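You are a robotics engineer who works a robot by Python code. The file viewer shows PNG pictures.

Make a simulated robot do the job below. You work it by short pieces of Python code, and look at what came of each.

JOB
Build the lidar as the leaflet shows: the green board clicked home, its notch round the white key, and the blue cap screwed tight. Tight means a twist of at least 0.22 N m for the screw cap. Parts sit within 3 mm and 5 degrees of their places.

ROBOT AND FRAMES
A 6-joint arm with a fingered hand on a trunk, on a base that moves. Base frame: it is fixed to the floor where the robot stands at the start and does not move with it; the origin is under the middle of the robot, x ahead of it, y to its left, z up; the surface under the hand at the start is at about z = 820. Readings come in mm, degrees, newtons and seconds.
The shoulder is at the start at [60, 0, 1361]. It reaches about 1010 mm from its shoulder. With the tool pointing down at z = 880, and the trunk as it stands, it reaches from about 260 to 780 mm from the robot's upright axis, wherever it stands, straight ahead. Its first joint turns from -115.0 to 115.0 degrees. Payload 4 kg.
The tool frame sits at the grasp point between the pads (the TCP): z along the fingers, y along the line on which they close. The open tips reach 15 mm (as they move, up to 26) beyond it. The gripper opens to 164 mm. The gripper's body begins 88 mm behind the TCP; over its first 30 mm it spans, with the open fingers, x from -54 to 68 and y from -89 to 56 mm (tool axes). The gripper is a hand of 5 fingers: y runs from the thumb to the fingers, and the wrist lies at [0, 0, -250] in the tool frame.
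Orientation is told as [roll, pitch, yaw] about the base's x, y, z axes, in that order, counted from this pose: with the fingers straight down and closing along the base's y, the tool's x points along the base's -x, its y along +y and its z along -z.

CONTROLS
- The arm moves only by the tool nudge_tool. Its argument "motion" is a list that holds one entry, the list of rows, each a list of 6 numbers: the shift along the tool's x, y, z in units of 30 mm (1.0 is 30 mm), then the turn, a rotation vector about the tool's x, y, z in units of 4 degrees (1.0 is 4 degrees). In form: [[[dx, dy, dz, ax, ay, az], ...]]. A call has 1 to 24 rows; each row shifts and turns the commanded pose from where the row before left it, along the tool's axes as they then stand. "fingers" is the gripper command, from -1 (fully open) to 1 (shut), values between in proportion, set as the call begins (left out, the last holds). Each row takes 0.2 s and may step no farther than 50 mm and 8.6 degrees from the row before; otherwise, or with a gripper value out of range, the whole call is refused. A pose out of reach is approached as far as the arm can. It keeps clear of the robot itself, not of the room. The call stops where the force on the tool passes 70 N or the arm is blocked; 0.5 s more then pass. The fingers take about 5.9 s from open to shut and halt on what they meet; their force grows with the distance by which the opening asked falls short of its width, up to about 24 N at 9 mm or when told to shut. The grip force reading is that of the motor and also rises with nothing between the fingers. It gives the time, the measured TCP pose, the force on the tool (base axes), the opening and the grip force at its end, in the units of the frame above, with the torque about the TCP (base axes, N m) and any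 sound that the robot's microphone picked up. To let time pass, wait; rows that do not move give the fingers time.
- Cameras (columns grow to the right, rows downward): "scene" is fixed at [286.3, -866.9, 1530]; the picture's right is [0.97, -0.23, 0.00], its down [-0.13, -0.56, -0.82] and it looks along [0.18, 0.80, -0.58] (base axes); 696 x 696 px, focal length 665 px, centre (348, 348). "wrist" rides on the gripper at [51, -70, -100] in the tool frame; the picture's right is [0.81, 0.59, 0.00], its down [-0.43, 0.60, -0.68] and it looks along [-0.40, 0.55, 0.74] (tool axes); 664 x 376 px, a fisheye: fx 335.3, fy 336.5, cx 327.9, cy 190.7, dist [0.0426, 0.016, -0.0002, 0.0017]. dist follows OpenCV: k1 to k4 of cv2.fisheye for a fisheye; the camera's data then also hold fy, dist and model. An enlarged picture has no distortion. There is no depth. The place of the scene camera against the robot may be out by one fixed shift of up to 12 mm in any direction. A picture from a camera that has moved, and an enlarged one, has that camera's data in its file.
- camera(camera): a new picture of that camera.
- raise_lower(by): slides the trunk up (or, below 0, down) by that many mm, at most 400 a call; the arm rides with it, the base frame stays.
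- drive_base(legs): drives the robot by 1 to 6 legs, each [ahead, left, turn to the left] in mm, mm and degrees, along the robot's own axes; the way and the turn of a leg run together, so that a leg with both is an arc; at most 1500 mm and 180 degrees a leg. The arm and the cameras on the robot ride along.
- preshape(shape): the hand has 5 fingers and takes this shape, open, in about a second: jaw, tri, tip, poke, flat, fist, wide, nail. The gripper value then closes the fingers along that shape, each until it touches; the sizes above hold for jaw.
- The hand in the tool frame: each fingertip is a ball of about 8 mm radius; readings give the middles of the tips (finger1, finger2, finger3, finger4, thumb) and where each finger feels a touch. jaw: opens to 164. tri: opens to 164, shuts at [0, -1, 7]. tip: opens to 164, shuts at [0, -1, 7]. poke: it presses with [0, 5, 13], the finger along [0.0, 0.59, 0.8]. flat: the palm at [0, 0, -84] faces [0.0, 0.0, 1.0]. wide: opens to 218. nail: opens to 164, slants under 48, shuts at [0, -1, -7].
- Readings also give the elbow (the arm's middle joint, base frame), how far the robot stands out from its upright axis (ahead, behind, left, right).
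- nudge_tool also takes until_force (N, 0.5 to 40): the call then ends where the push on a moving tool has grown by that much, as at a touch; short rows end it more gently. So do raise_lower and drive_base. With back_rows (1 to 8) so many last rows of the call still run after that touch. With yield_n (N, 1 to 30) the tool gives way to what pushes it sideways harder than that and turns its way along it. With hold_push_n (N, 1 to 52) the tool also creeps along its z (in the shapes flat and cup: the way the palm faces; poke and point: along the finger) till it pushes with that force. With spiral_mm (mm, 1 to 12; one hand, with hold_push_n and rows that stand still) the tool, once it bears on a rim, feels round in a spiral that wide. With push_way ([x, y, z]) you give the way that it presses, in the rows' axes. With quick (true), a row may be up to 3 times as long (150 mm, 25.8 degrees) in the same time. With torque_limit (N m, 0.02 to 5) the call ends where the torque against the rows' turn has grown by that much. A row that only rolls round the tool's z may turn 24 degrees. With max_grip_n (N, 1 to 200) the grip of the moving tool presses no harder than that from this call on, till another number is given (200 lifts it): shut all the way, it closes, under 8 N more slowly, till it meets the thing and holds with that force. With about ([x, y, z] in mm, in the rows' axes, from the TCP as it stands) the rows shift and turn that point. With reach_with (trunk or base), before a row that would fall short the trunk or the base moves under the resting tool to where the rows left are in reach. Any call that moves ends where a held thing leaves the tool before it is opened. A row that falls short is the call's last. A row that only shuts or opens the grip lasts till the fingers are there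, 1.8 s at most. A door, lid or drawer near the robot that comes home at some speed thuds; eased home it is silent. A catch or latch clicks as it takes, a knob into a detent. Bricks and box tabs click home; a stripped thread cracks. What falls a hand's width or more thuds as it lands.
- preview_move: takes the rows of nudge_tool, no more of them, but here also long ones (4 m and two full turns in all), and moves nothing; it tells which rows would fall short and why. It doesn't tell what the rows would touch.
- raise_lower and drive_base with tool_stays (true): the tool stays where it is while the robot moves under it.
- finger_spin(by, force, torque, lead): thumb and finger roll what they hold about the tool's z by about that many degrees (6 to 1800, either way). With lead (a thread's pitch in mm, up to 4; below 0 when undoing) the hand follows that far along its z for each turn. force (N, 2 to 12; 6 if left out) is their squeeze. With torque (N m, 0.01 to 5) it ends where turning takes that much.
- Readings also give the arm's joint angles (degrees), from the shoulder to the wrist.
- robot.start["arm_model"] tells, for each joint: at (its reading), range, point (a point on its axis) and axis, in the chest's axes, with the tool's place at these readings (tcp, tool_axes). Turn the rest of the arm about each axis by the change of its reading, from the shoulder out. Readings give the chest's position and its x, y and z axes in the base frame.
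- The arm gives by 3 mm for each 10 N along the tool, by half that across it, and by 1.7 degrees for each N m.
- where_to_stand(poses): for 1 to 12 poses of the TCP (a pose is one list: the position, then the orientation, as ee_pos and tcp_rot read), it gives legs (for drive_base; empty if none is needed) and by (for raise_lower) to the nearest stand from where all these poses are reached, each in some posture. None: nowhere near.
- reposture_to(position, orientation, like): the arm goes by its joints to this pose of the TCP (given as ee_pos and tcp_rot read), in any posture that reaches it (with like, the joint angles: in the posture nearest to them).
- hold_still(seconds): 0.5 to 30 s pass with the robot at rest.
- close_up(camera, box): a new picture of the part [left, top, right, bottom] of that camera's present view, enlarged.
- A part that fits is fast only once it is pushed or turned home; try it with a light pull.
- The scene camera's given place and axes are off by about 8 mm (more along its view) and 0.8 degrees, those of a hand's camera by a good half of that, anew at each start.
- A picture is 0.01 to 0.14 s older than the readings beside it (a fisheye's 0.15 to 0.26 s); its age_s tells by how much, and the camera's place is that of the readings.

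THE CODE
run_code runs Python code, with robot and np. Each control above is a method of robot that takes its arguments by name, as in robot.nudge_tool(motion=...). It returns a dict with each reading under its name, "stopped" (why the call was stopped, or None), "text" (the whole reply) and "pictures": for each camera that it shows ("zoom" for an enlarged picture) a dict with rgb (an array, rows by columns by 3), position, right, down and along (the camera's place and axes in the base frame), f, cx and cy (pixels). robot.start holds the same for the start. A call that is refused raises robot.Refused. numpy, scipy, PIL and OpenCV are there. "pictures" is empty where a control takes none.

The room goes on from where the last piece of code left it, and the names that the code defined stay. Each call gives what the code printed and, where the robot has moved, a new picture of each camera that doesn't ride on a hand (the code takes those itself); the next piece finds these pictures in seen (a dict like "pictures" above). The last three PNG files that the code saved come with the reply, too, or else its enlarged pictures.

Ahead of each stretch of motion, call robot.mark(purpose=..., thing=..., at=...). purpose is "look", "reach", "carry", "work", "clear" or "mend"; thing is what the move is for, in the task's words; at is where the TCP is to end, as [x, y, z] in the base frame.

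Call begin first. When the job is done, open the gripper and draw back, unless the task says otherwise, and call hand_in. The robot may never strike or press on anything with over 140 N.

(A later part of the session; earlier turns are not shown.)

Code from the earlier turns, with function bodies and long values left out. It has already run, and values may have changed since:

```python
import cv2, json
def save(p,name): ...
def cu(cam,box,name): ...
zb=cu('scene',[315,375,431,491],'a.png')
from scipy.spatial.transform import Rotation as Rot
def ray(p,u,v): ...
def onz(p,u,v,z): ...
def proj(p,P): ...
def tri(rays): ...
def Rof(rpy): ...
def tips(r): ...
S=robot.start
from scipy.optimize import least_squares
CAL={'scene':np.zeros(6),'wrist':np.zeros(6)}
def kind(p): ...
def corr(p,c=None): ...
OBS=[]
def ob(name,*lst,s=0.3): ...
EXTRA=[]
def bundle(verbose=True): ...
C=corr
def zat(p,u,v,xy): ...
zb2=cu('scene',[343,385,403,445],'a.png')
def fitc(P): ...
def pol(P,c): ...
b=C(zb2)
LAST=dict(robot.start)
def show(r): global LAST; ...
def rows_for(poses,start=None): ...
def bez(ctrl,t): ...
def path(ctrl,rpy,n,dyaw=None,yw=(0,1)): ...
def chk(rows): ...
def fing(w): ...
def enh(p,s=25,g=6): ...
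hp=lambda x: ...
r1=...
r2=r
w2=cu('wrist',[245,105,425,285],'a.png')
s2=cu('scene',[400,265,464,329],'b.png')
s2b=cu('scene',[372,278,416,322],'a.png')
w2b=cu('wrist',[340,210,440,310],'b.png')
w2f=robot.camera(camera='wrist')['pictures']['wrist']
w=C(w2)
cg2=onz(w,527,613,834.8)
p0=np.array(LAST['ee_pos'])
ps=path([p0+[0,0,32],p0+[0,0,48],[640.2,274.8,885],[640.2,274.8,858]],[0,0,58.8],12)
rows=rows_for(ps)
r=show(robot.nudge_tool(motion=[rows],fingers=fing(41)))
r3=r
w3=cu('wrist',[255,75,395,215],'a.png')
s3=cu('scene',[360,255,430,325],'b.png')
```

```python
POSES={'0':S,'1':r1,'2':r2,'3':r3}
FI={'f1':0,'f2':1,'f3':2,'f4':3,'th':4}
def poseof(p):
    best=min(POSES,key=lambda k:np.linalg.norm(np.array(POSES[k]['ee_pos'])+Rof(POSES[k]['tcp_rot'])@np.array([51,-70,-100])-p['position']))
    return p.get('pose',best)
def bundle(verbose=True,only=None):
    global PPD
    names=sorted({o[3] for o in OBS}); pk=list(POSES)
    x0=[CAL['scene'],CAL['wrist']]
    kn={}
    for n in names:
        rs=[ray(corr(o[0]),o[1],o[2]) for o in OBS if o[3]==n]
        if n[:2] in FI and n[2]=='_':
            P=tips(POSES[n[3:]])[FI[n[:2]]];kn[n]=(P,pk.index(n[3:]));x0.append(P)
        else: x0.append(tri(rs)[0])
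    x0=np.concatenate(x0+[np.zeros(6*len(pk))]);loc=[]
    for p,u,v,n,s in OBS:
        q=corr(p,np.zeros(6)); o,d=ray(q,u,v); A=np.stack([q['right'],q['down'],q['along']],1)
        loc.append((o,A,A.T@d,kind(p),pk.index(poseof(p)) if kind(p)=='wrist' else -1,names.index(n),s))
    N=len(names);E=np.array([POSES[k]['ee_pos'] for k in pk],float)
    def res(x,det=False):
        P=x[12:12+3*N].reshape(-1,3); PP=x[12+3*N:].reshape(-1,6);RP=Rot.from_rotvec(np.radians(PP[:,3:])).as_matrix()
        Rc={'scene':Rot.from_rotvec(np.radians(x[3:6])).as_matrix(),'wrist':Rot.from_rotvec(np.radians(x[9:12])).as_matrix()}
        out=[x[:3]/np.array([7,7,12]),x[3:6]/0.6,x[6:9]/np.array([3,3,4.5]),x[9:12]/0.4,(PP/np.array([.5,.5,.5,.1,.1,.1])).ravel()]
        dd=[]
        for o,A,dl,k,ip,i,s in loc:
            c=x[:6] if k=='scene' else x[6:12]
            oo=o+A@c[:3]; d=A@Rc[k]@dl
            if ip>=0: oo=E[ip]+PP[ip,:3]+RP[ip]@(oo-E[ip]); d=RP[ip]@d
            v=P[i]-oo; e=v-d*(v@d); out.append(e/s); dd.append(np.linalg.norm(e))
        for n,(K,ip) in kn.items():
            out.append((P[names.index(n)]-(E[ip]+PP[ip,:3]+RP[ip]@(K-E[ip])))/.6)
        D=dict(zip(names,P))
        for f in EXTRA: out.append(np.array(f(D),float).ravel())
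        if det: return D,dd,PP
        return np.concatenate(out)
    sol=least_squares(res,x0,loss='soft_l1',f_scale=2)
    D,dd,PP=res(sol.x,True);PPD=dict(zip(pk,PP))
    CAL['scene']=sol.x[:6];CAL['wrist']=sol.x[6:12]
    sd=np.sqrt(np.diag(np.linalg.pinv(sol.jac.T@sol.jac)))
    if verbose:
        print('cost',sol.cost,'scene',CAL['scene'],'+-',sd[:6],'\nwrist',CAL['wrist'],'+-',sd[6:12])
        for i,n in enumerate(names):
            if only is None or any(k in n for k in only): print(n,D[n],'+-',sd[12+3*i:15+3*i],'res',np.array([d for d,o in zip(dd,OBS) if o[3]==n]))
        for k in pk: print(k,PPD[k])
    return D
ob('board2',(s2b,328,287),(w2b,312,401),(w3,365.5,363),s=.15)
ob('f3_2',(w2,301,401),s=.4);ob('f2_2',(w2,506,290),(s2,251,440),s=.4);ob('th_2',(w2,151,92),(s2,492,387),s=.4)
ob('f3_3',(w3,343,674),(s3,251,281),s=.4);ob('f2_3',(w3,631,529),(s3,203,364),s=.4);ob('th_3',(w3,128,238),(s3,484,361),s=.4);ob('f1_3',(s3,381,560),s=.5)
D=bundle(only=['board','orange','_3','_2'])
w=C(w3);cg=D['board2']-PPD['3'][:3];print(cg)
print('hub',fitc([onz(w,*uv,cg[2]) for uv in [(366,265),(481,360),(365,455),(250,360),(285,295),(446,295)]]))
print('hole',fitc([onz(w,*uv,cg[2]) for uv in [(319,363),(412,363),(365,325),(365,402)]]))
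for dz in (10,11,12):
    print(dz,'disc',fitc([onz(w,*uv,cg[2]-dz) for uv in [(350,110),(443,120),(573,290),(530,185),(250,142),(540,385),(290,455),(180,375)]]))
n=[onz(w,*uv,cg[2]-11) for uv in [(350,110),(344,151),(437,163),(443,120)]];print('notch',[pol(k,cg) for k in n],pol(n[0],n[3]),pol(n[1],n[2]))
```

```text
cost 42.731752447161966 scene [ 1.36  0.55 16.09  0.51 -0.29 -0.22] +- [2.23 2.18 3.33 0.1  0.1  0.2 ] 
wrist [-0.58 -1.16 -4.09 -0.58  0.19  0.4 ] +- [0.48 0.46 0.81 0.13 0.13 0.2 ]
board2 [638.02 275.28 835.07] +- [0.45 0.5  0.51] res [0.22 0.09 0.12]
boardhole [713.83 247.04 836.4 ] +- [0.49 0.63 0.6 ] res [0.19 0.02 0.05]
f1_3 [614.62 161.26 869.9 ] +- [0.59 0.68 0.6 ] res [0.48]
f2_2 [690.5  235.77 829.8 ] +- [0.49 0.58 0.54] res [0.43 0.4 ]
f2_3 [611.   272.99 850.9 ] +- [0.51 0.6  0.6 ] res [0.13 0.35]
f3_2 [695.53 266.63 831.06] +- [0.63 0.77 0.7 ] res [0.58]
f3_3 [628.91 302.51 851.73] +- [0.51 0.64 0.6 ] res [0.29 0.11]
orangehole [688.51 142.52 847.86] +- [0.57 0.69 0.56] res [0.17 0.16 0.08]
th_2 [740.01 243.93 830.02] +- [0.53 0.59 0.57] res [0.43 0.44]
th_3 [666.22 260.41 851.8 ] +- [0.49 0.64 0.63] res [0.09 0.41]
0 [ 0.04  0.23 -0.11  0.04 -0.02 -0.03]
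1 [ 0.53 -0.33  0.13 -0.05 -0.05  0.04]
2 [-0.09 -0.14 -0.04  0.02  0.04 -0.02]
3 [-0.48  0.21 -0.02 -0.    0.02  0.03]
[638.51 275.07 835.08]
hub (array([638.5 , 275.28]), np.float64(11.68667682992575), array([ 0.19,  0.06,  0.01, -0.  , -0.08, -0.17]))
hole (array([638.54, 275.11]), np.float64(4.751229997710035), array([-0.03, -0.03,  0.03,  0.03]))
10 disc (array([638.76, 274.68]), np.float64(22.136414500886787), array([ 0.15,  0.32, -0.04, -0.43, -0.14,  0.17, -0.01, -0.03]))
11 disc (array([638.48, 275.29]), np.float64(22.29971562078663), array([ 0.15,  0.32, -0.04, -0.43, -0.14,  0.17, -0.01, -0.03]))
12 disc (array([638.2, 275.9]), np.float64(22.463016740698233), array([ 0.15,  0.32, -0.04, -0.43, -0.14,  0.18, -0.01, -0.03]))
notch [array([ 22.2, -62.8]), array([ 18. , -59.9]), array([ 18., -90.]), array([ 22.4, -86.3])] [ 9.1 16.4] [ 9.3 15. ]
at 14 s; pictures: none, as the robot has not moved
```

```python
robot.mark(purpose='reach',thing='green board',at=[638.4,275.3,839])
ps=path([[638.4,275.3,852],[638.4,275.3,841]],[0,0,60],5)+[(np.array([638.4,275.3,841-0.7*k]),[0,0,60]) for k in range(1,5)]
rows=rows_for(ps);chk(rows)
r=show(robot.nudge_tool(motion=[rows],fingers=fing(35),until_force=1.2))
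r4=r
w4=cu('wrist',[255,90,405,240],'a.png')
s4=cu('scene',[360,262,430,332],'b.png')
```

```text
rows 9 max mm 4.536580983673694 max deg 0.17581148411977215
time_s: 16.2
ee_pos: [639.4, 275.2, 837.5]
tcp_rot: [0.0, -0.3, 59.5]
wrist_force: [-0.4, 1.3, 0.2]
moment: [0.02, 0.01, -0.04]
width: 35.4
grasp_force: 0.1
shape: tri
fingertips: [[112.1, -36.4, -10.3], [15.4, 20.8, 7.0], [-15.2, 20.3, 5.9], [-109.5, -35.8, -8.6], [0.0, -26.2, 6.9]]
joint angles: [-25.3, 80.4, 0.0, 61.0, 0.2, 38.2, -124.3]
elbow: [377.4, 150.9, 1381.6]
joints allow a turn about the tool's z of: [290.0, -40.0]
trunk travel left (down, up): [-889.0, 101.0]
robot x, y, heading: [1.9, 2.7, 0.2]
stands out: [740.0, 308.0, 364.0, 308.0]
chest position: [3.1, 3.5, 1361.7]
chest axes: [[1.0, 0.0, -0.0021], [0.0, 1.0, -0.002], [0.0021, 0.002, 1.0]]
at 16 s; pictures: scene, a.png, b.png
```

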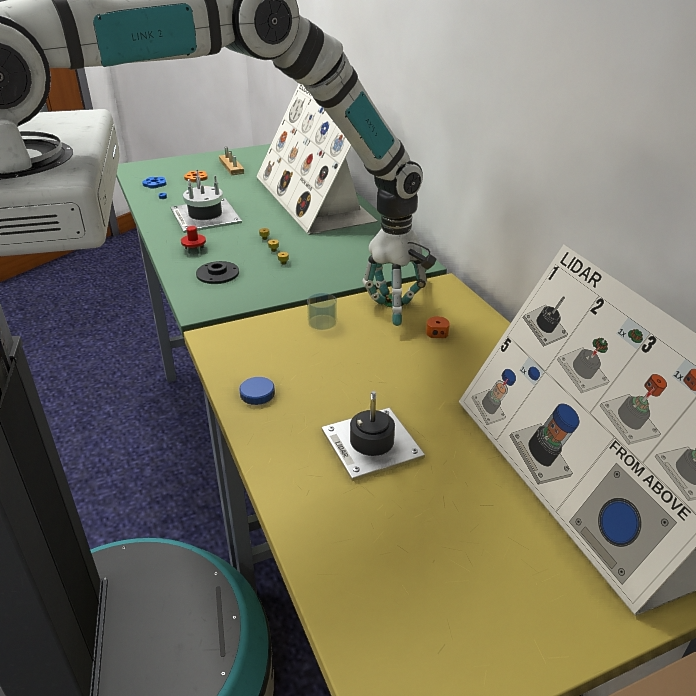

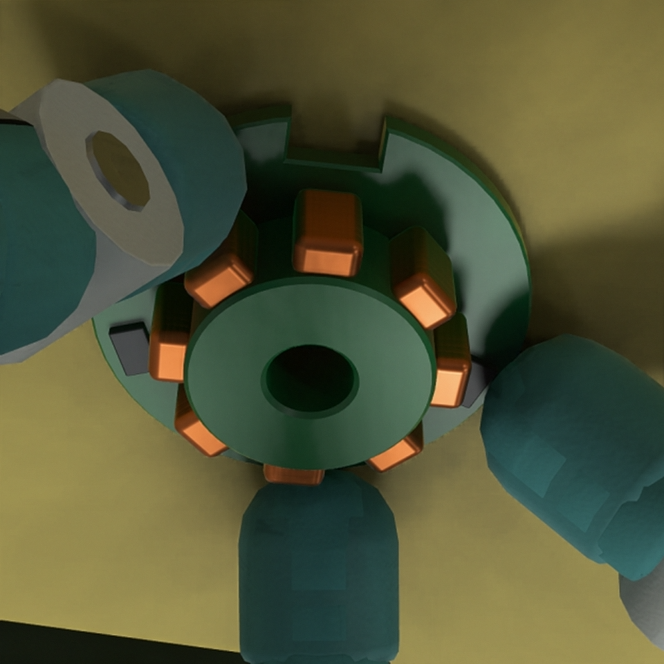

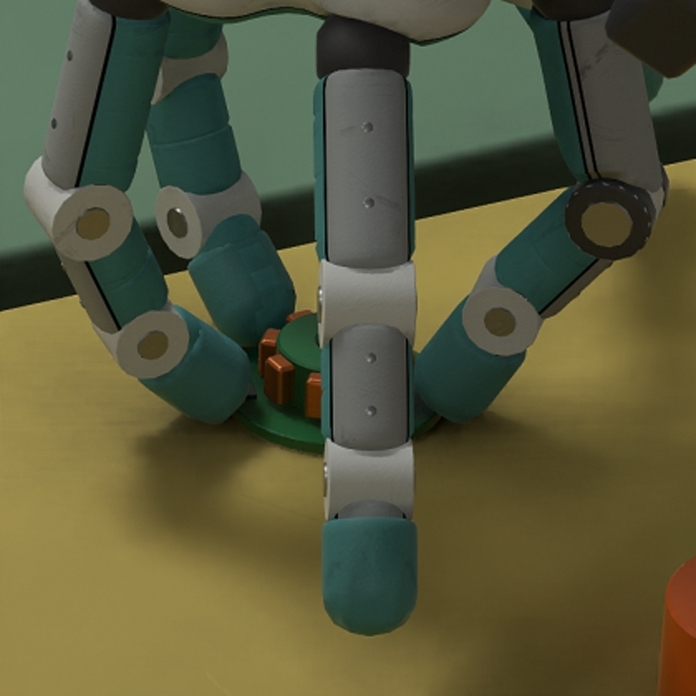

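```python
Z=[0.]*6
r=show(robot.nudge_tool(motion=[[[0,0,-1.0/30,0,0,0],Z,Z,Z,Z,Z]],fingers=1,max_grip_n=12))
r5=r
w5=cu('wrist',[255,90,405,240],'a.png')
s5=cu('scene',[360,262,430,332],'b.png')
```

```text
time_s: 18.5
ee_pos: [638.8, 276.2, 837.6]
tcp_rot: [0.0, -0.3, 59.5]
wrist_force: [-0.1, -0.1, -0.3]
mean force: [-0.09, -0.3, -0.05]
moment: [-0.01, 0.0, 0.01]
width: 29.5
grasp_force: 12.5
shape: tri
fingertips: [[89.7, -28.8, 5.3], [14.0, 19.1, 6.5], [-11.6, 18.3, 5.6], [-94.4, -30.1, 2.6], [-0.1, -22.3, 6.9]]
touch: [-, [13.1, 17.4, 15.0], [-9.9, 14.4, 6.6], -, [-0.6, -19.3, 10.5]]
joint angles: [-25.3, 80.2, 0.0, 61.2, 0.2, 38.2, -124.3]
elbow: [383.3, 150.9, 1380.9]
joints allow a turn about the tool's z of: [290.0, -40.0]
trunk travel left (down, up): [-889.0, 101.0]
robot x, y, heading: [1.9, 2.7, 0.2]
stands out: [726.0, 308.0, 353.0, 308.0]
chest position: [3.1, 3.6, 1361.7]
chest axes: [[1.0, 0.0, -0.0021], [0.0, 1.0, -0.002], [0.0021, 0.002, 1.0]]
at 19 s; pictures: scene, a.png, b.png
```

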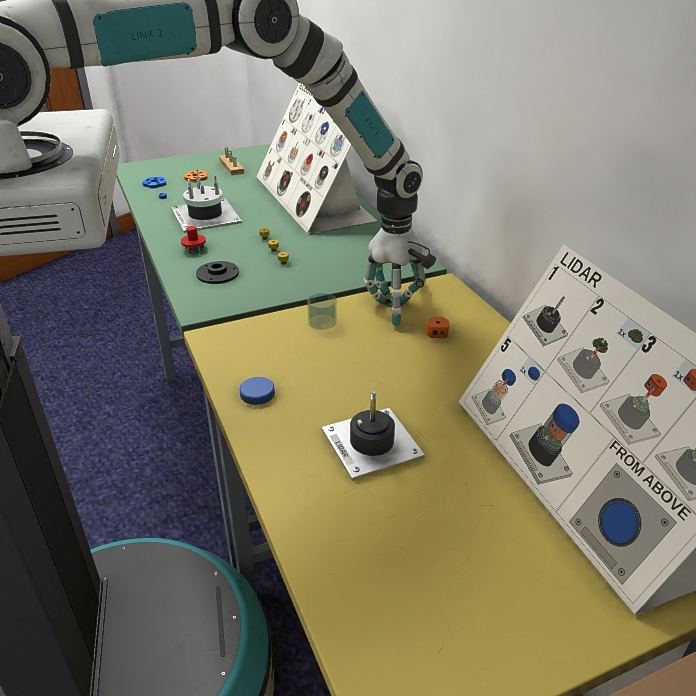

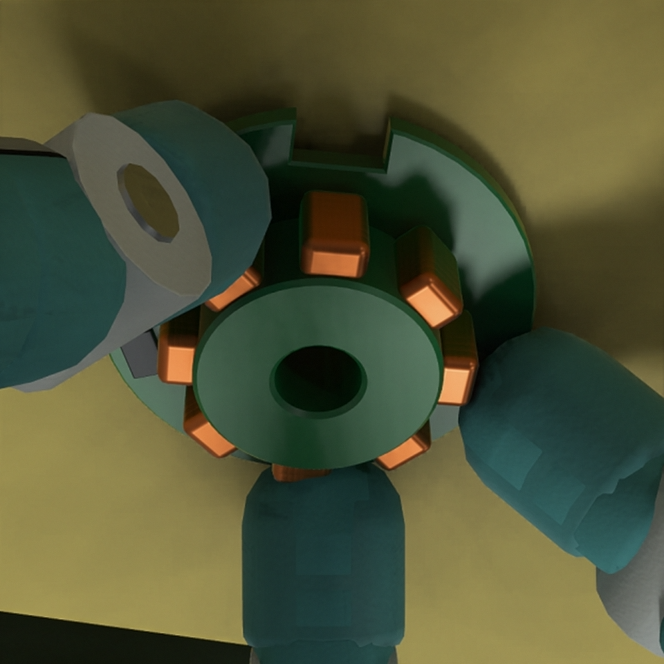

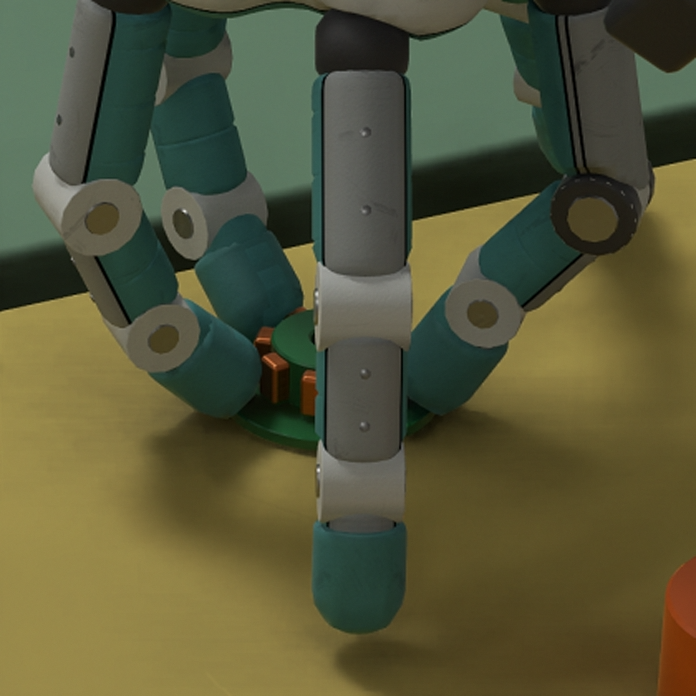

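```python
robot.mark(purpose='carry',thing='green board',at=[492,-127,950])
p0=np.array(LAST['ee_pos']);rp=LAST['tcp_rot']
rows=rows_for([(p0+[0,0,d],rp) for d in (3,9,17,26)])
r=show(robot.nudge_tool(motion=[rows]))
r6=r
w6=cu('wrist',[255,90,405,240],'a.png')
s6=cu('scene',[360,252,430,322],'b.png')
```

```text
time_s: 19.8
ee_pos: [638.8, 274.6, 863.9]
tcp_rot: [0.0, -0.3, 59.5]
wrist_force: [-0.7, -0.3, -0.2]
moment: [-0.01, 0.0, 0.0]
width: 29.5
grasp_force: 11.7
shape: tri
fingertips: [[89.7, -28.8, 5.3], [14.0, 19.1, 6.5], [-11.6, 18.3, 5.6], [-88.2, -29.1, 5.1], [-0.1, -22.3, 6.9]]
touch: [-, [13.0, 17.1, 15.0], [-9.9, 14.4, 6.7], -, [0.1, -19.4, 11.3]]
joint angles: [-25.3, 76.3, 0.0, 64.8, 0.2, 38.5, -124.3]
elbow: [377.7, 147.4, 1406.0]
joints allow a turn about the tool's z of: [290.0, -40.0]
trunk travel left (down, up): [-889.0, 101.0]
robot x, y, heading: [1.9, 2.7, 0.2]
stands out: [721.0, 308.0, 349.0, 308.0]
chest position: [3.0, 3.5, 1361.7]
chest axes: [[1.0, 0.0, -0.0021], [0.0, 1.0, -0.002], [0.0021, 0.002, 1.0]]
at 20 s; pictures: scene, a.png, b.png
```

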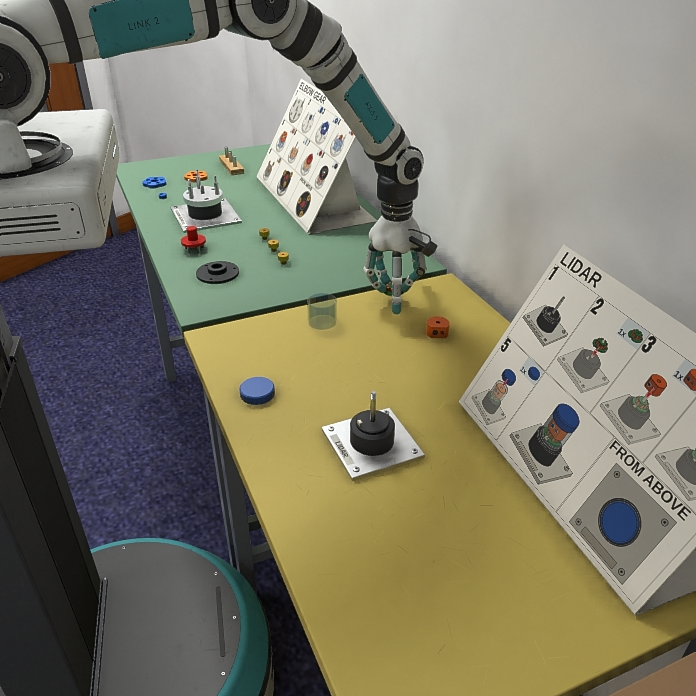

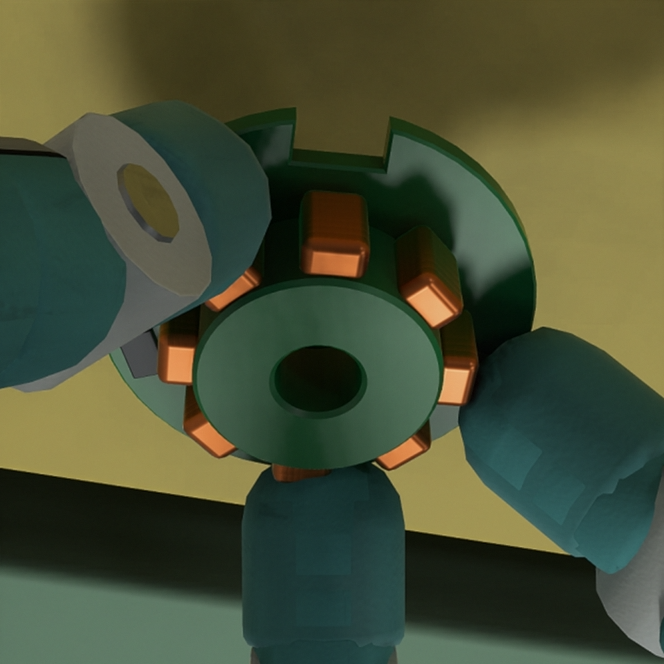

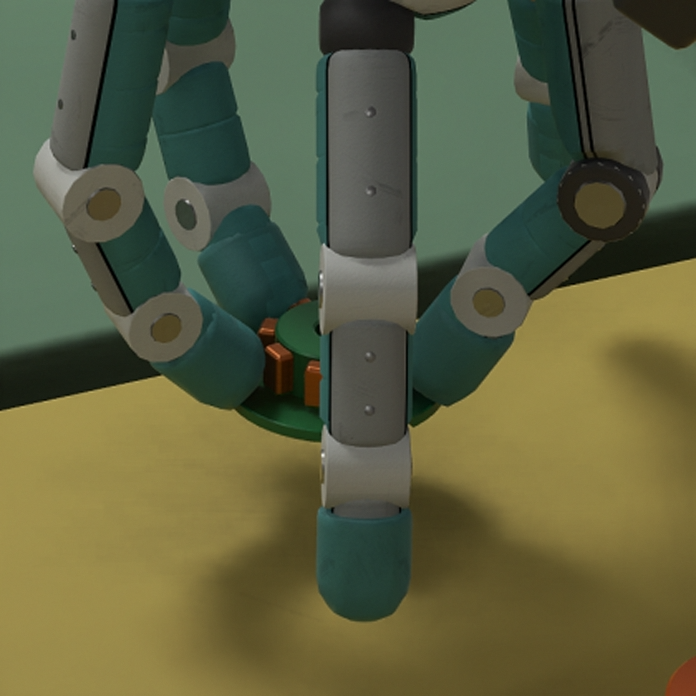

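```python
def totool(r,P): return (np.array(P)-np.array(r['ee_pos']))@Rof(r['tcp_rot'])
def tobase(r,P): return np.array(P)@Rof(r['tcp_rot']).T+np.array(r['ee_pos'])
w=C(w4)
for zt_ in (834,835,836):
    print(zt_,onz(w,310,379.5,zt_),fitc([onz(w,*uv,zt_) for uv in [(310,283),(432,378),(310,469),(188,378)]])[:2])
ztop=835.0
f=[((310,379.5),0),((290,119),11),((284,163),11),((381,171),11),((388,131),11),((328,262),1),((221,282),1),((425,300),1),((450,385),1),((170,360),1),((200,436),1),((397,455),1)]
P3=np.array([onz(w,*uv,ztop-d) for uv,d in f]);c4=P3[0].copy()
def gray(p): return cv2.cvtColor(p['rgb'],cv2.COLOR_RGB2GRAY)
def track(pa,pb,uv,guess,h=20):
    A=pa['rgb'].astype(np.float32);B=pb['rgb'].astype(np.float32)
    t=cv2.getRectSubPix(A,(2*h+1,2*h+1),uv);s=cv2.getRectSubPix(B,(2*h+21,2*h+21),(uv[0]+guess[0],uv[1]+guess[1]))
    m=cv2.matchTemplate(s,t,cv2.TM_CCOEFF_NORMED);m=cv2.resize(m,None,fx=10,fy=10,interpolation=cv2.INTER_LANCZOS4)
    _,mx,_,l=cv2.minMaxLoc(m);return np.array(uv)+guess+(np.array(l)+.5)/10-.5-10,mx
U=[]
for k,(uv,d) in enumerate(f):
    u5,m=track(w4,w5,uv,np.array([7,2]),h=55 if k==0 else 18);U.append(u5);print(uv,u5-uv,round(m,2))
U=np.array(U);M=P3-c4
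def rs(x): return (proj(C(w5),Rot.from_rotvec(np.radians(x[3:])).apply(M)+x[:3])-U).ravel()
s=least_squares(rs,np.r_[c4,0,0,0],loss='cauchy',f_scale=.7);print(s.x,s.fun)
hb=totool(r5,s.x[:3]);Rb=Rot.from_rotvec(np.radians(s.x[3:]))
ax_b=Rb.apply([0,0,-1.])@Rof(r5['tcp_rot'])
nm=(M[1]+M[2]+M[3]+M[4])/4;print('notch base',pol(nm,[0,0]),pol(M[1],M[4]),pol(M[2],M[3]));nm[2]=0
n_b=Rb.apply(nm/np.linalg.norm(nm))@Rof(r5['tcp_rot'])
print('hole top in tool',hb,'axis',np.degrees(ax_b[:2]),'notch',pol(n_b,[0,0]))
b=C(zb)
for z in (828,829):
    sc4=np.array([onz(b,*uv,z) for uv in [(41,313),(445,196),(661,480),(225,617)]]);cb=sc4.mean(0);print(cb,zat(b,351,104,cb),zat(b,346,273,cb))
```

```text
834 [640.24 274.61 834.  ] (array([640.14, 274.84]), np.float64(11.805892708101211))
835 [640.56 273.82 835.  ] (array([640.46, 274.05]), np.float64(11.693150477409018))
836 [640.89 273.03 836.  ] (array([640.79, 273.25]), np.float64(11.580408246724303))
Traceback (most recent call last):
  File "code25", line 18, in <module>
    u5,m=track(w4,w5,uv,np.array([7,2]),h=55 if k==0 else 18);U.append(u5);print(uv,u5-uv,round(m,2))
         ~~~~~^^^^^^^^^^^^^^^^^^^^^^^^^^^^^^^^^^^^^^^^^^^^^^^
  File "code25", line 13, in track
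    t=cv2.getRectSubPix(A,(2*h+1,2*h+1),uv);s=cv2.getRectSubPix(B,(2*h+21,2*h+21),(uv[0]+guess[0],uv[1]+guess[1]))
                                              ~~~~~~~~~~~~~~~~~^^^^^^^^^^^^^^^^^^^^^^^^^^^^^^^^^^^^^^^^^^^^^^^^^^^
cv2.error: OpenCV(4.12.0) :-1: error: (-5:Bad argument) in function 'getRectSubPix'
> Overload resolution failed:
>  - Can't parse 'center'. Sequence item with index 0 has a wrong type
>  - Can't parse 'center'. Sequence item with index 0 has a wrong type
at 20 s; pictures: none, as the robot has not moved
```

```python
def track(pa,pb,uv,guess,h=20):
    A=pa['rgb'].astype(np.float32);B=pb['rgb'].astype(np.float32)
    t=cv2.getRectSubPix(A,(2*h+1,2*h+1),(float(uv[0]),float(uv[1])));s=cv2.getRectSubPix(B,(2*h+21,2*h+21),(float(uv[0]+guess[0]),float(uv[1]+guess[1])))
    m=cv2.matchTemplate(s,t,cv2.TM_CCOEFF_NORMED);m=cv2.resize(m,None,fx=10,fy=10,interpolation=cv2.INTER_LANCZOS4)
    _,mx,_,l=cv2.minMaxLoc(m);return np.array(uv)+guess+(np.array(l)+.5)/10-.5-10,mx
ztop=834.5
P3=np.array([onz(w,*uv,ztop-d) for uv,d in f]);c4=P3[0].copy()
U=[]
for k,(uv,d) in enumerate(f):
    u5,m=track(w4,w5,uv,np.array([7,2]),h=55 if k==0 else 18);U.append(u5);print(uv,u5-uv,round(m,2),track(w5,w6,u5,np.zeros(2),h=18)[0]-u5)
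U=np.array(U);M=P3-c4
def rs(x): return (proj(C(w5),Rot.from_rotvec(np.radians(x[3:])).apply(M)+x[:3])-U).ravel()
s=least_squares(rs,np.r_[c4,0,0,0],loss='cauchy',f_scale=.7);print(s.x,s.fun)
hb=totool(r5,s.x[:3]);Rb=Rot.from_rotvec(np.radians(s.x[3:]))
ax_b=Rb.apply([0,0,-1.])@Rof(r5['tcp_rot'])
nm=(M[1]+M[2]+M[3]+M[4])/4;print('notch base',pol(nm,[0,0]),pol(M[1],M[4]),pol(M[2],M[3]));nm[2]=0
n_b=Rb.apply(nm/np.linalg.norm(nm))@Rof(r5['tcp_rot'])
print('hole top in tool',hb,'axis',np.degrees(ax_b[:2]),'notch',pol(n_b,[0,0]))
b=C(zb)
for z in (828,829):
    sc4=np.array([onz(b,*uv,z) for uv in [(41,313),(445,196),(661,480),(225,617)]]);cb=sc4.mean(0);print(cb,zat(b,351,104,cb),zat(b,346,273,cb))
```

```text
(310, 379.5) [7.95 0.45] 0.99 [0.85 4.85]
(290, 119) [5.05 2.35] 0.93 [-1.05  1.15]
(284, 163) [5.65 2.65] 0.96 [-0.45  1.45]
(381, 171) [4.85 1.15] 0.99 [-0.25  1.35]
(388, 131) [4.45 0.65] 0.98 [6.25 3.45]
(328, 262) [6.65 1.35] 1.0 [0.85 0.05]
(221, 282) [14.15  0.45] 0.65 [-0.05 -0.05]
(425, 300) [ 6.75 -0.55] 1.0 [-0.05 -0.05]
(450, 385) [ 7.25 -2.05] 0.97 [-0.05 -0.05]
(170, 360) [8.65 2.85] 1.0 [-0.05 -0.05]
(200, 436) [8.85 1.25] 0.99 [-0.05 -0.05]
(397, 455) [ 7.95 -2.05] 0.99 [-0.15 -0.05]
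[638.47 273.48 836.23  -0.03  -0.78   0.6 ] [ 0.14 -0.1  -0.07  0.16 -0.3  -0.49 -0.01 -0.48  0.04  0.32  0.38 -0.03 -6.3   2.22 -0.1   0.01 -0.17  0.18  0.04 -0.27  0.19  0.06 -0.02  0.19]
notch base [ 19.2 -74.2] [ 9.1 15.2] [ 9.1 17.6]
hole top in tool [ 2.52 -1.1   1.36] axis [-0.07 -0.68] notch [  1.  -46.9]
[ 491.55 -127.14  828.  ] [ 491.62 -127.16  921.84] [ 491.56 -127.14  868.35]
[ 491.26 -128.19  829.  ] [ 491.33 -128.21  922.71] [ 491.27 -128.19  869.29]
at 20 s; pictures: none, as the robot has not moved
```

```python
hb=np.array([1.5,0.2,3.2])
yaw=-35.9
tgt=np.array([491.5,-127.5,0])-Rof([0,0,yaw])@hb;tgt[2]=982
robot.mark(purpose='carry',thing='green board',at=list(tgt))
p0=np.array(LAST['ee_pos'])
ps=path([p0+[-10,-30,110],tgt+[20,60,25],tgt],[0,0,yaw],18)
rows=rows_for(ps);chk(rows)
r=show(robot.nudge_tool(motion=[rows]))
r7=r;POSES['7']=r
w7f=robot.camera(camera='wrist')['pictures']['wrist'];save(w7f,'c.png')
w7=cu('wrist',[240,0,420,180],'a.png')
s7=cu('scene',[320,340,430,450],'b.png')
```

```text
rows 18 max mm 35.535291616627816 max deg 7.249975485219468
time_s: 24.3
ee_pos: [493.8, -128.7, 983.3]
tcp_rot: [-0.2, 0.3, -35.6]
wrist_force: [-0.5, 0.2, -0.2]
moment: [0.03, 0.02, -0.01]
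width: 29.5
grasp_force: 11.9
shape: tri
fingertips: [[89.7, -28.8, 5.3], [14.0, 19.1, 6.5], [-11.6, 18.3, 5.6], [-88.2, -29.1, 5.1], [-0.1, -22.3, 6.9]]
touch: [-, [13.1, 16.9, 15.4], [-9.1, 13.9, 6.5], -, [0.2, -19.5, 11.3]]
joint angles: [16.7, 42.5, 0.0, 115.9, 0.2, 21.8, -71.3]
elbow: [314.3, -77.6, 1593.9]
joints allow a turn about the tool's z of: [240.0, -100.0]
trunk travel left (down, up): [-889.0, 101.0]
robot x, y, heading: [1.9, 2.7, 0.2]
stands out: [561.0, 308.0, 308.0, 308.0]
chest position: [0.4, 0.2, 1361.7]
chest axes: [[1.0, 0.0, -0.0016], [0.0, 1.0, -0.0003], [0.0016, 0.0003, 1.0]]
at 24 s; pictures: scene, c.png, a.png, b.png
```

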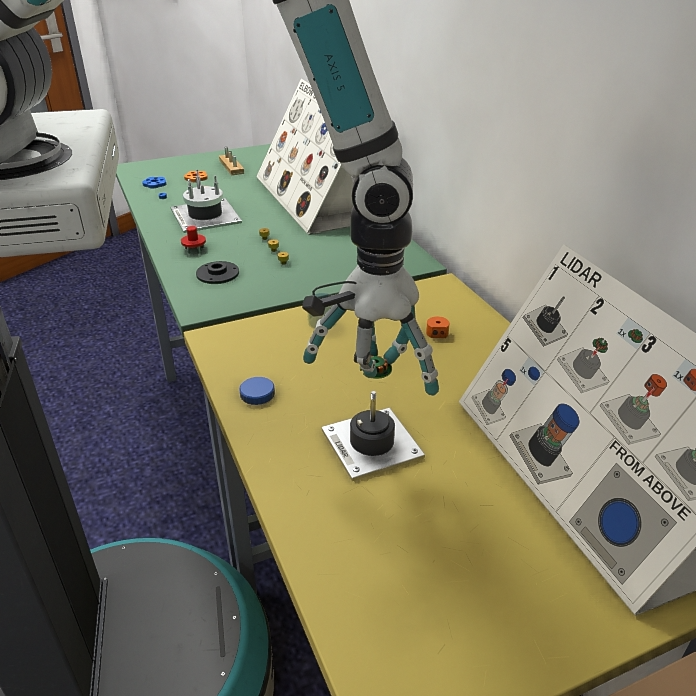

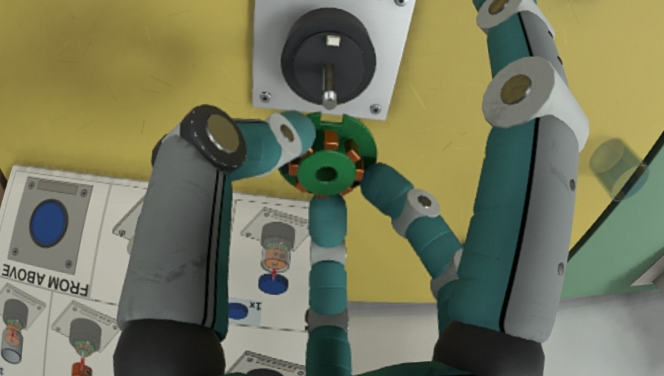

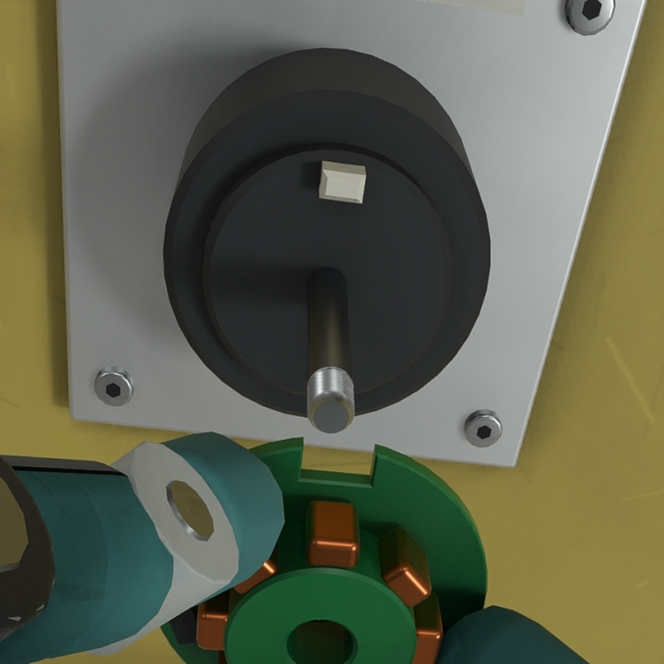

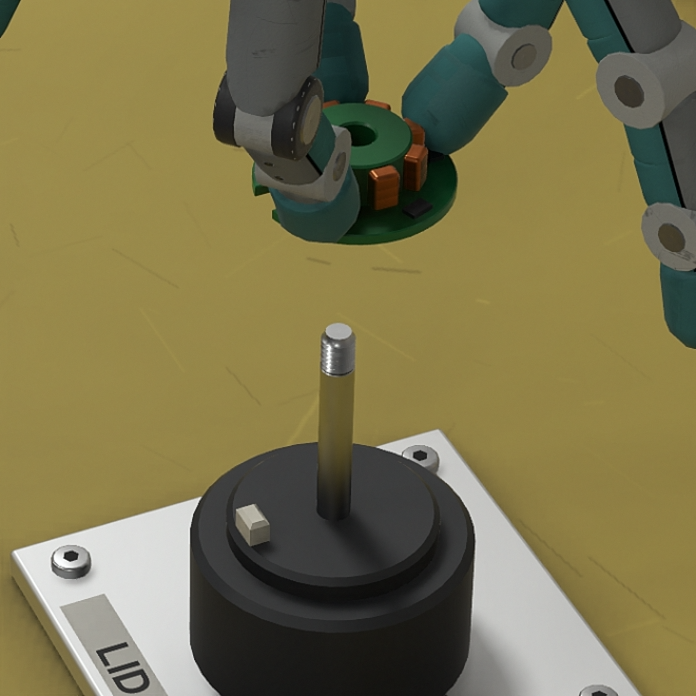

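```python
w7b=cu('wrist',[270,85,390,205],'a.png')
s7b=cu('scene',[352,350,400,398],'b.png')
w7l=cu('wrist',[0,270,110,376],'c.png')
```

```text
at 24 s; pictures: a.png, b.png, c.png
```

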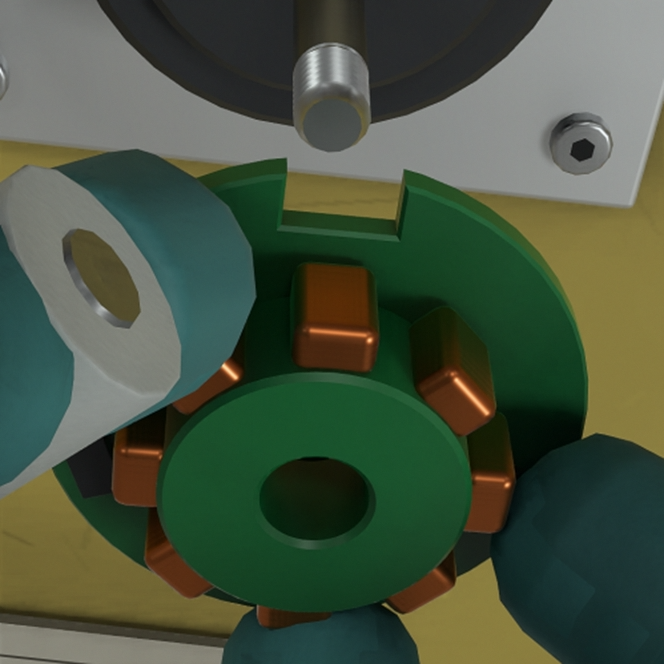

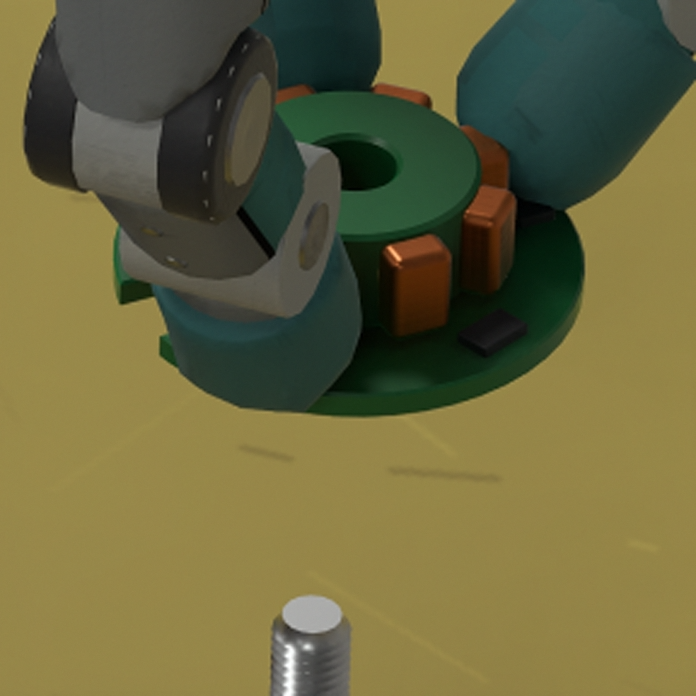

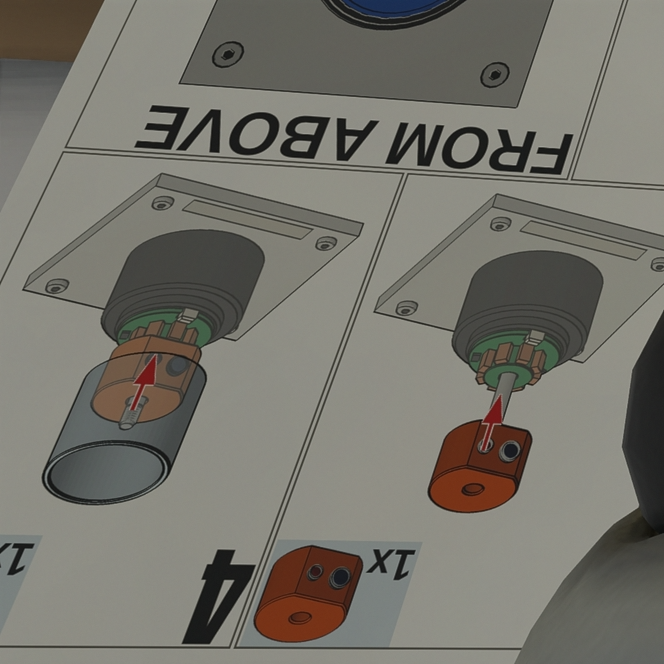

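```python
ob('shafttop',(w7b,332,124),(s7b,311.5,614),s=.1)
ob('held7',(w7b,317.5,500.5),(s7b,354,162),s=.1)
ob('scrA',(w7,113,390),(zb,598,451),s=.15)
ob('scrB',(w7b,582,150),(zb2,503,313),s=.15)
ob('scrC',(w7,592,9),(zb,97,318),s=.15)
ob('hnotchA',(w7b,408,186),(s7b,119,280),s=.25)
ob('hnotchAb',(w7b,404,169),(s7b,120,305),s=.2)
ob('hnotchBb',(w7b,287,158),(s7b,160,358),s=.2)
D=bundle(only=['shaft','held','scr','hnotch','orange','tube'])
sh=D['shafttop'];h7=D['held7']
print('hole in tool',totool(r7,h7-PPD['7'][:3]))
def Cp(p):
    q=C(p)
    if kind(p)=='wrist':
        k=poseof(p);E=np.array(POSES[k]['ee_pos']);Rp=Rot.from_rotvec(np.radians(PPD[k][3:]))
        q['position']=E+PPD[k][:3]+Rp.apply(q['position']-E)
        for a in('right','down','along'):q[a]=Rp.apply(q[a])
    return q
b=C(zb2);w=Cp(w7)
foot=zat(b,345,412,sh);print('foot',foot)
kb=[onz(b,*uv,foot[2]) for uv in [(166,443),(193,479),(228,470)]];print('key scene',pol((kb[0]+kb[1])/2,foot))
kk=[onz(w,*uv,foot[2]+5) for uv in [(320,172),(365,176),(363,204),(319,200)]];print('key wrist',pol(np.mean(kk,0),foot),pol(kk[0],kk[1]),pol(kk[3],kk[2]))
print('plate',pol(D['scrC'],D['scrB']),pol(D['scrA'],D['scrB']))
wb=Cp(w7b)
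n=[onz(wb,*uv,h7[2]-11.3) for uv in [(285,176),(277,231),(399,241),(408,186)]];print('notch',pol(np.mean(n,0),h7),pol(n[0],n[3]),pol(n[1],n[2]))
print('disc wrist',fitc([onz(wb,*uv,h7[2]-13.8) for uv in [(287,158),(404,169),(230,166),(480,205),(550,280),(580,350)]]))
print('disc scene',fitc([onz(C(s7b),*uv,h7[2]-13.8) for uv in [(120,305),(160,358),(360,416),(470,396),(550,344),(581,295)]]))
```

```text
cost 46.3518567957738 scene [ 1.42  2.31 14.88  0.59 -0.31 -0.16] +- [1.84 1.68 3.13 0.08 0.09 0.15] 
wrist [-0.65 -1.2  -4.55 -0.61  0.23  0.48] +- [0.47 0.42 0.72 0.12 0.13 0.16]
held7 [ 493.79 -129.44  977.86] +- [0.65 0.64 0.82] res [0. 0.]
hnotchA [ 470.53 -129.85  967.84] +- [0.67 0.7  0.97] res [0.02 0.02]
hnotchAb [ 470.71 -129.94  964.94] +- [0.65 0.68 0.94] res [0.11 0.11]
hnotchBb [ 472.62 -138.65  964.64] +- [0.66 0.65 0.92] res [0.18 0.18]
orangehole [688.36 142.25 847.83] +- [0.53 0.65 0.54] res [0.21 0.11 0.07]
scrA [ 546.88 -165.51  831.22] +- [0.87 0.72 1.14] res [0. 0.]
scrB [528.86 -71.83 831.84] +- [0.72 0.89 1.21] res [0.01 0.01]
scrC [435.18 -89.79 831.58] +- [0.7  0.84 1.26] res [0.08 0.08]
shafttop [ 491.02 -128.11  921.82] +- [0.66 0.63 0.93] res [0.12 0.12]
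tubebot [481.61 229.01 822.44] +- [0.64 1.58 1.36] res [0.23 0.22]
tubetop [481.82 228.37 872.62] +- [0.66 2.14 1.76] res [0.37 0.37]
0 [ 0.04  0.03 -0.29  0.02 -0.01 -0.05]
1 [ 0.57 -0.29  0.05 -0.04 -0.05  0.04]
2 [-0.08 -0.19 -0.13  0.02  0.03 -0.02]
3 [-0.55  0.24  0.01  0.    0.02  0.03]
7 [ 0.02  0.19  0.33  0.03 -0.02  0.01]
hole in tool [-0.56 -0.75  5.77]
foot [ 491.13 -128.13  868.46]
key scene [  23.4 -168.8]
key wrist [  20.7 -169.5] [  8.3 -76.8] [  8.3 -77. ]
plate [  95.4 -169.1] [ 95.4 -79.1]
notch [  19.6 -167.7] [  9.3 -77.4] [  9.5 -77.6]
disc wrist (array([ 494.48, -129.91]), np.float64(23.06588507637542), array([-0.06,  0.12, -0.01,  0.04, -0.22,  0.12]))
disc scene (array([ 493.46, -128.78]), np.float64(22.695166492085466), array([-0.12,  0.1 ,  0.13, -0.06, -0.31,  0.25]))
at 24 s; pictures: none, as the robot has not moved
```

```python
tgt=np.array([491.2,-127.3,944.5])
robot.mark(purpose='carry',thing='green board',at=[491.2,-127.3,888])
rows=rows_for(path([tgt+[0,0,18],tgt],[0,0,-37.0],6));chk(rows)
r=show(robot.nudge_tool(motion=[rows]))
r8=r;POSES['8']=r
w8=cu('wrist',[235,0,425,190],'a.png')
w8b=cu('wrist',[270,85,390,205],'c.png')
s8=cu('scene',[350,368,398,416],'b.png')
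```

```text
rows 6 max mm 8.45277382129567 max deg 0.313967955920971
time_s: 25.8
ee_pos: [490.8, -127.3, 942.9]
tcp_rot: [0.0, -0.3, -37.2]
wrist_force: [-0.1, -0.2, -0.3]
moment: [-0.01, 0.01, -0.03]
width: 29.5
grasp_force: 11.6
shape: tri
fingertips: [[89.7, -28.8, 5.3], [14.0, 19.1, 6.5], [-11.6, 18.3, 5.6], [-88.2, -29.1, 5.1], [-0.1, -22.3, 6.9]]
touch: [-, [13.1, 17.3, 15.8], [-9.8, 14.7, 6.2], -, [0.7, -20.2, 10.5]]
joint angles: [16.6, 48.0, 0.0, 114.5, 0.1, 17.0, -69.6]
elbow: [337.5, -82.4, 1568.4]
joints allow a turn about the tool's z of: [240.0, -100.0]
trunk travel left (down, up): [-889.0, 101.0]
robot x, y, heading: [1.9, 2.7, 0.2]
stands out: [558.0, 308.0, 308.0, 308.0]
chest position: [0.6, 0.1, 1361.7]
chest axes: [[1.0, 0.0, -0.0017], [0.0, 1.0, -0.0002], [0.0017, 0.0002, 1.0]]
at 26 s; pictures: scene, a.png, c.png, b.png
```

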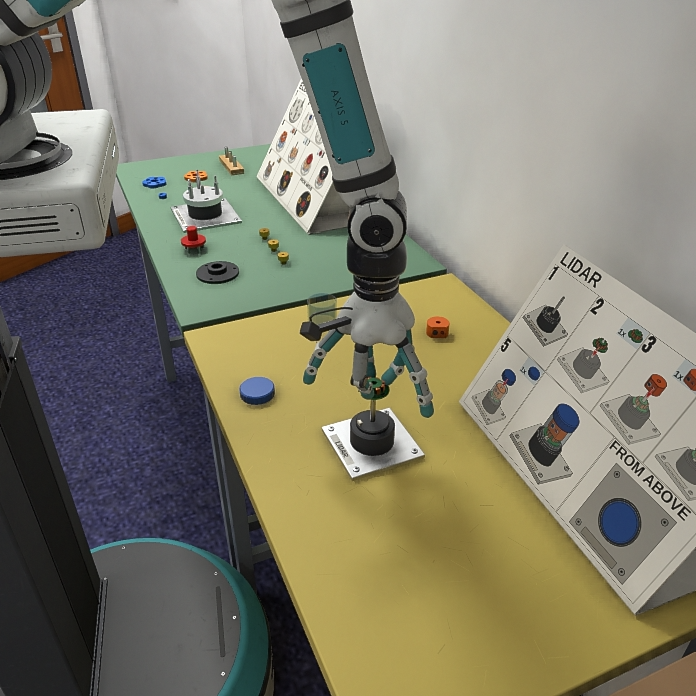

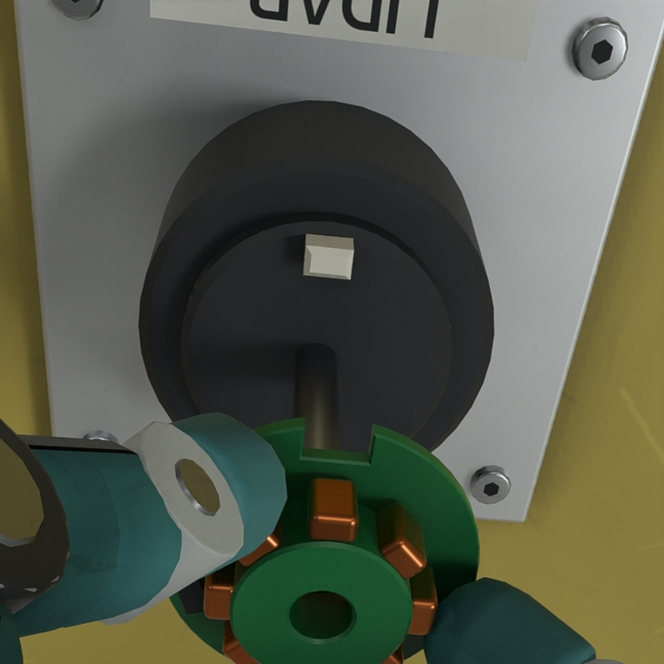

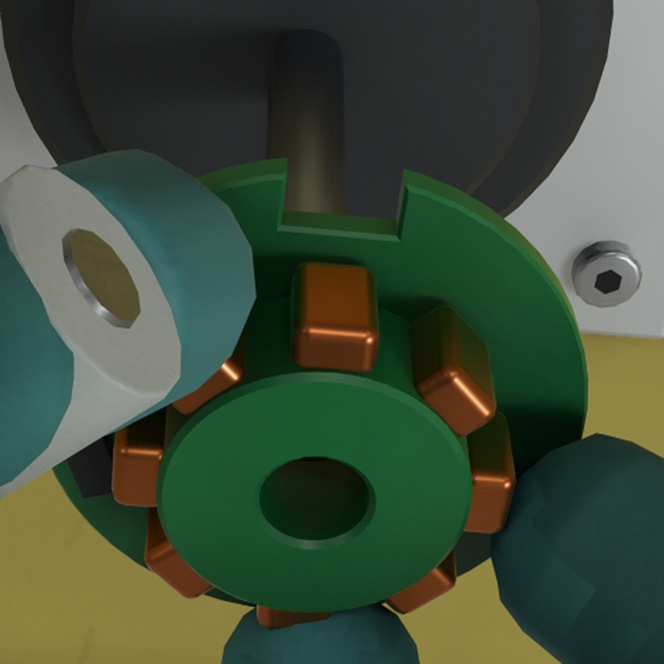

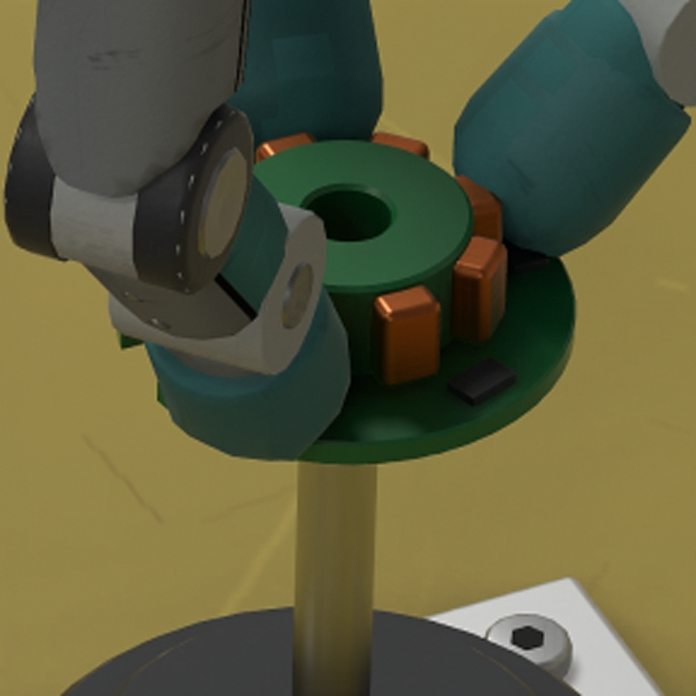

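```python
ob('held8',(w8b,317.5,500.5),(s8,346.5,213),s=.1)
ob('scrB',(w8b,608,282),s=.15);ob('scrC',(w8,602,52),s=.15)
ob('keytop',(w8,328.5,262),(w7,342.5,187.5),(zb2,195,419),s=.12)
EXTRA.append(lambda P:[(P['scrA'][2]-P['scrB'][2])/.3,(P['scrC'][2]-P['scrB'][2])/.3])
D=bundle(only=['shaft','held','scr','key'])
sh=D['shafttop']
print('offset',D['held8']-sh, totool(r8,D['held8']-PPD['8'][:3]))
print('shaft line in w8b',proj(Cp(w8b),[sh+[0,0,d] for d in (-53,-25,0,16)]))
print('shaft line in s8',proj(Cp(s8),[sh+[0,0,d] for d in (-40,-20,0,16)]))
```

```text
cost 51.70912433985685 scene [ 1.13  2.41 13.63  0.58 -0.3  -0.17] +- [1.78 1.55 2.94 0.08 0.09 0.13] 
wrist [-0.74 -1.22 -4.77 -0.62  0.26  0.47] +- [0.46 0.41 0.69 0.11 0.13 0.15]
held7 [ 493.7  -129.45  977.63] +- [0.59 0.54 0.72] res [0. 0.]
held8 [ 491.7  -126.63  938.  ] +- [0.59 0.52 0.77] res [0.05 0.05]
keytop [ 470.16 -131.91  873.94] +- [0.6  0.51 0.9 ] res [0.2  0.08 0.11]
scrA [ 546.86 -165.64  830.94] +- [0.79 0.58 0.99] res [0.05 0.07]
scrB [528.93 -71.66 831.17] +- [0.63 0.66 1.01] res [0.03 0.11 0.06]
scrC [435.12 -89.84 831.17] +- [0.59 0.64 1.03] res [0.04 0.16 0.21]
shafttop [ 490.94 -128.12  921.51] +- [0.59 0.5  0.8 ] res [0.12 0.12]
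0 [ 0.01 -0.06 -0.28 -0.01 -0.02 -0.07]
1 [ 0.59 -0.24  0.   -0.04 -0.05  0.03]
2 [-0.05 -0.23 -0.23  0.01  0.03 -0.02]
3 [-0.61  0.19 -0.05  0.    0.02  0.03]
7 [-0.1   0.18  0.13  0.   -0.04 -0.01]
8 [0.15 0.14 0.4  0.06 0.01 0.05]
offset [ 0.77  1.49 16.49] [-0.26  0.88  5.31]
shaft line in w8b [[303.24  66.14]
 [302.86 206.39]
 [302.43 363.18]
 [302.1  484.7 ]]
shaft line in s8 [[331.18 661.22]
 [335.29 509.23]
 [339.49 353.66]
 [342.93 226.53]]
at 26 s; pictures: none, as the robot has not moved
```

```python
def rel(ds,drot=None):
    p0=np.array(LAST['ee_pos']);rp=np.array(LAST['tcp_rot'],float)
    return rows_for([(p0+np.array(d),rp+(0 if drot is None else np.array(drot[i]))) for i,d in enumerate(ds)])
def brief(r):
    global LAST
    LAST=r
    skip=('elbow','trunk travel','robot x','stands out','chest')
    print('\n'.join(l for l in r['text'].split('\n') if not l.startswith(skip)));return r
rows=rel([[-.7,-1.4,-d] for d in (0.3,1,2,3.5,5,7,10,14,18,22)])
r=brief(robot.nudge_tool(motion=[rows],until_force=5))
r9=r;POSES['9']=r
w9=cu('wrist',[255,40,405,200],'a.png')
s9=cu('scene',[342,380,402,440],'b.png')
```

```text
time_s: 28.3
ee_pos: [490.8, -128.3, 922.3]
tcp_rot: [0.1, -0.5, -37.1]
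wrist_force: [0.5, 1.0, -0.2]
moment: [0.0, -0.01, 0.02]
width: 29.5
grasp_force: 12.1
shape: tri
fingertips: [[89.7, -28.8, 5.3], [14.0, 19.1, 6.5], [-12.0, 18.3, 6.1], [-88.2, -29.1, 5.1], [0.0, -22.0, 6.0]]
touch: [-, [13.5, 18.4, 15.6], [-10.1, 13.9, 7.8], -, [0.5, -20.4, 10.8]]
joint angles: [16.7, 51.2, 0.0, 113.1, 0.2, 15.2, -69.9]
joints allow a turn about the tool's z of: [240.0, -100.0]
at 28 s; pictures: scene, a.png, b.png
```

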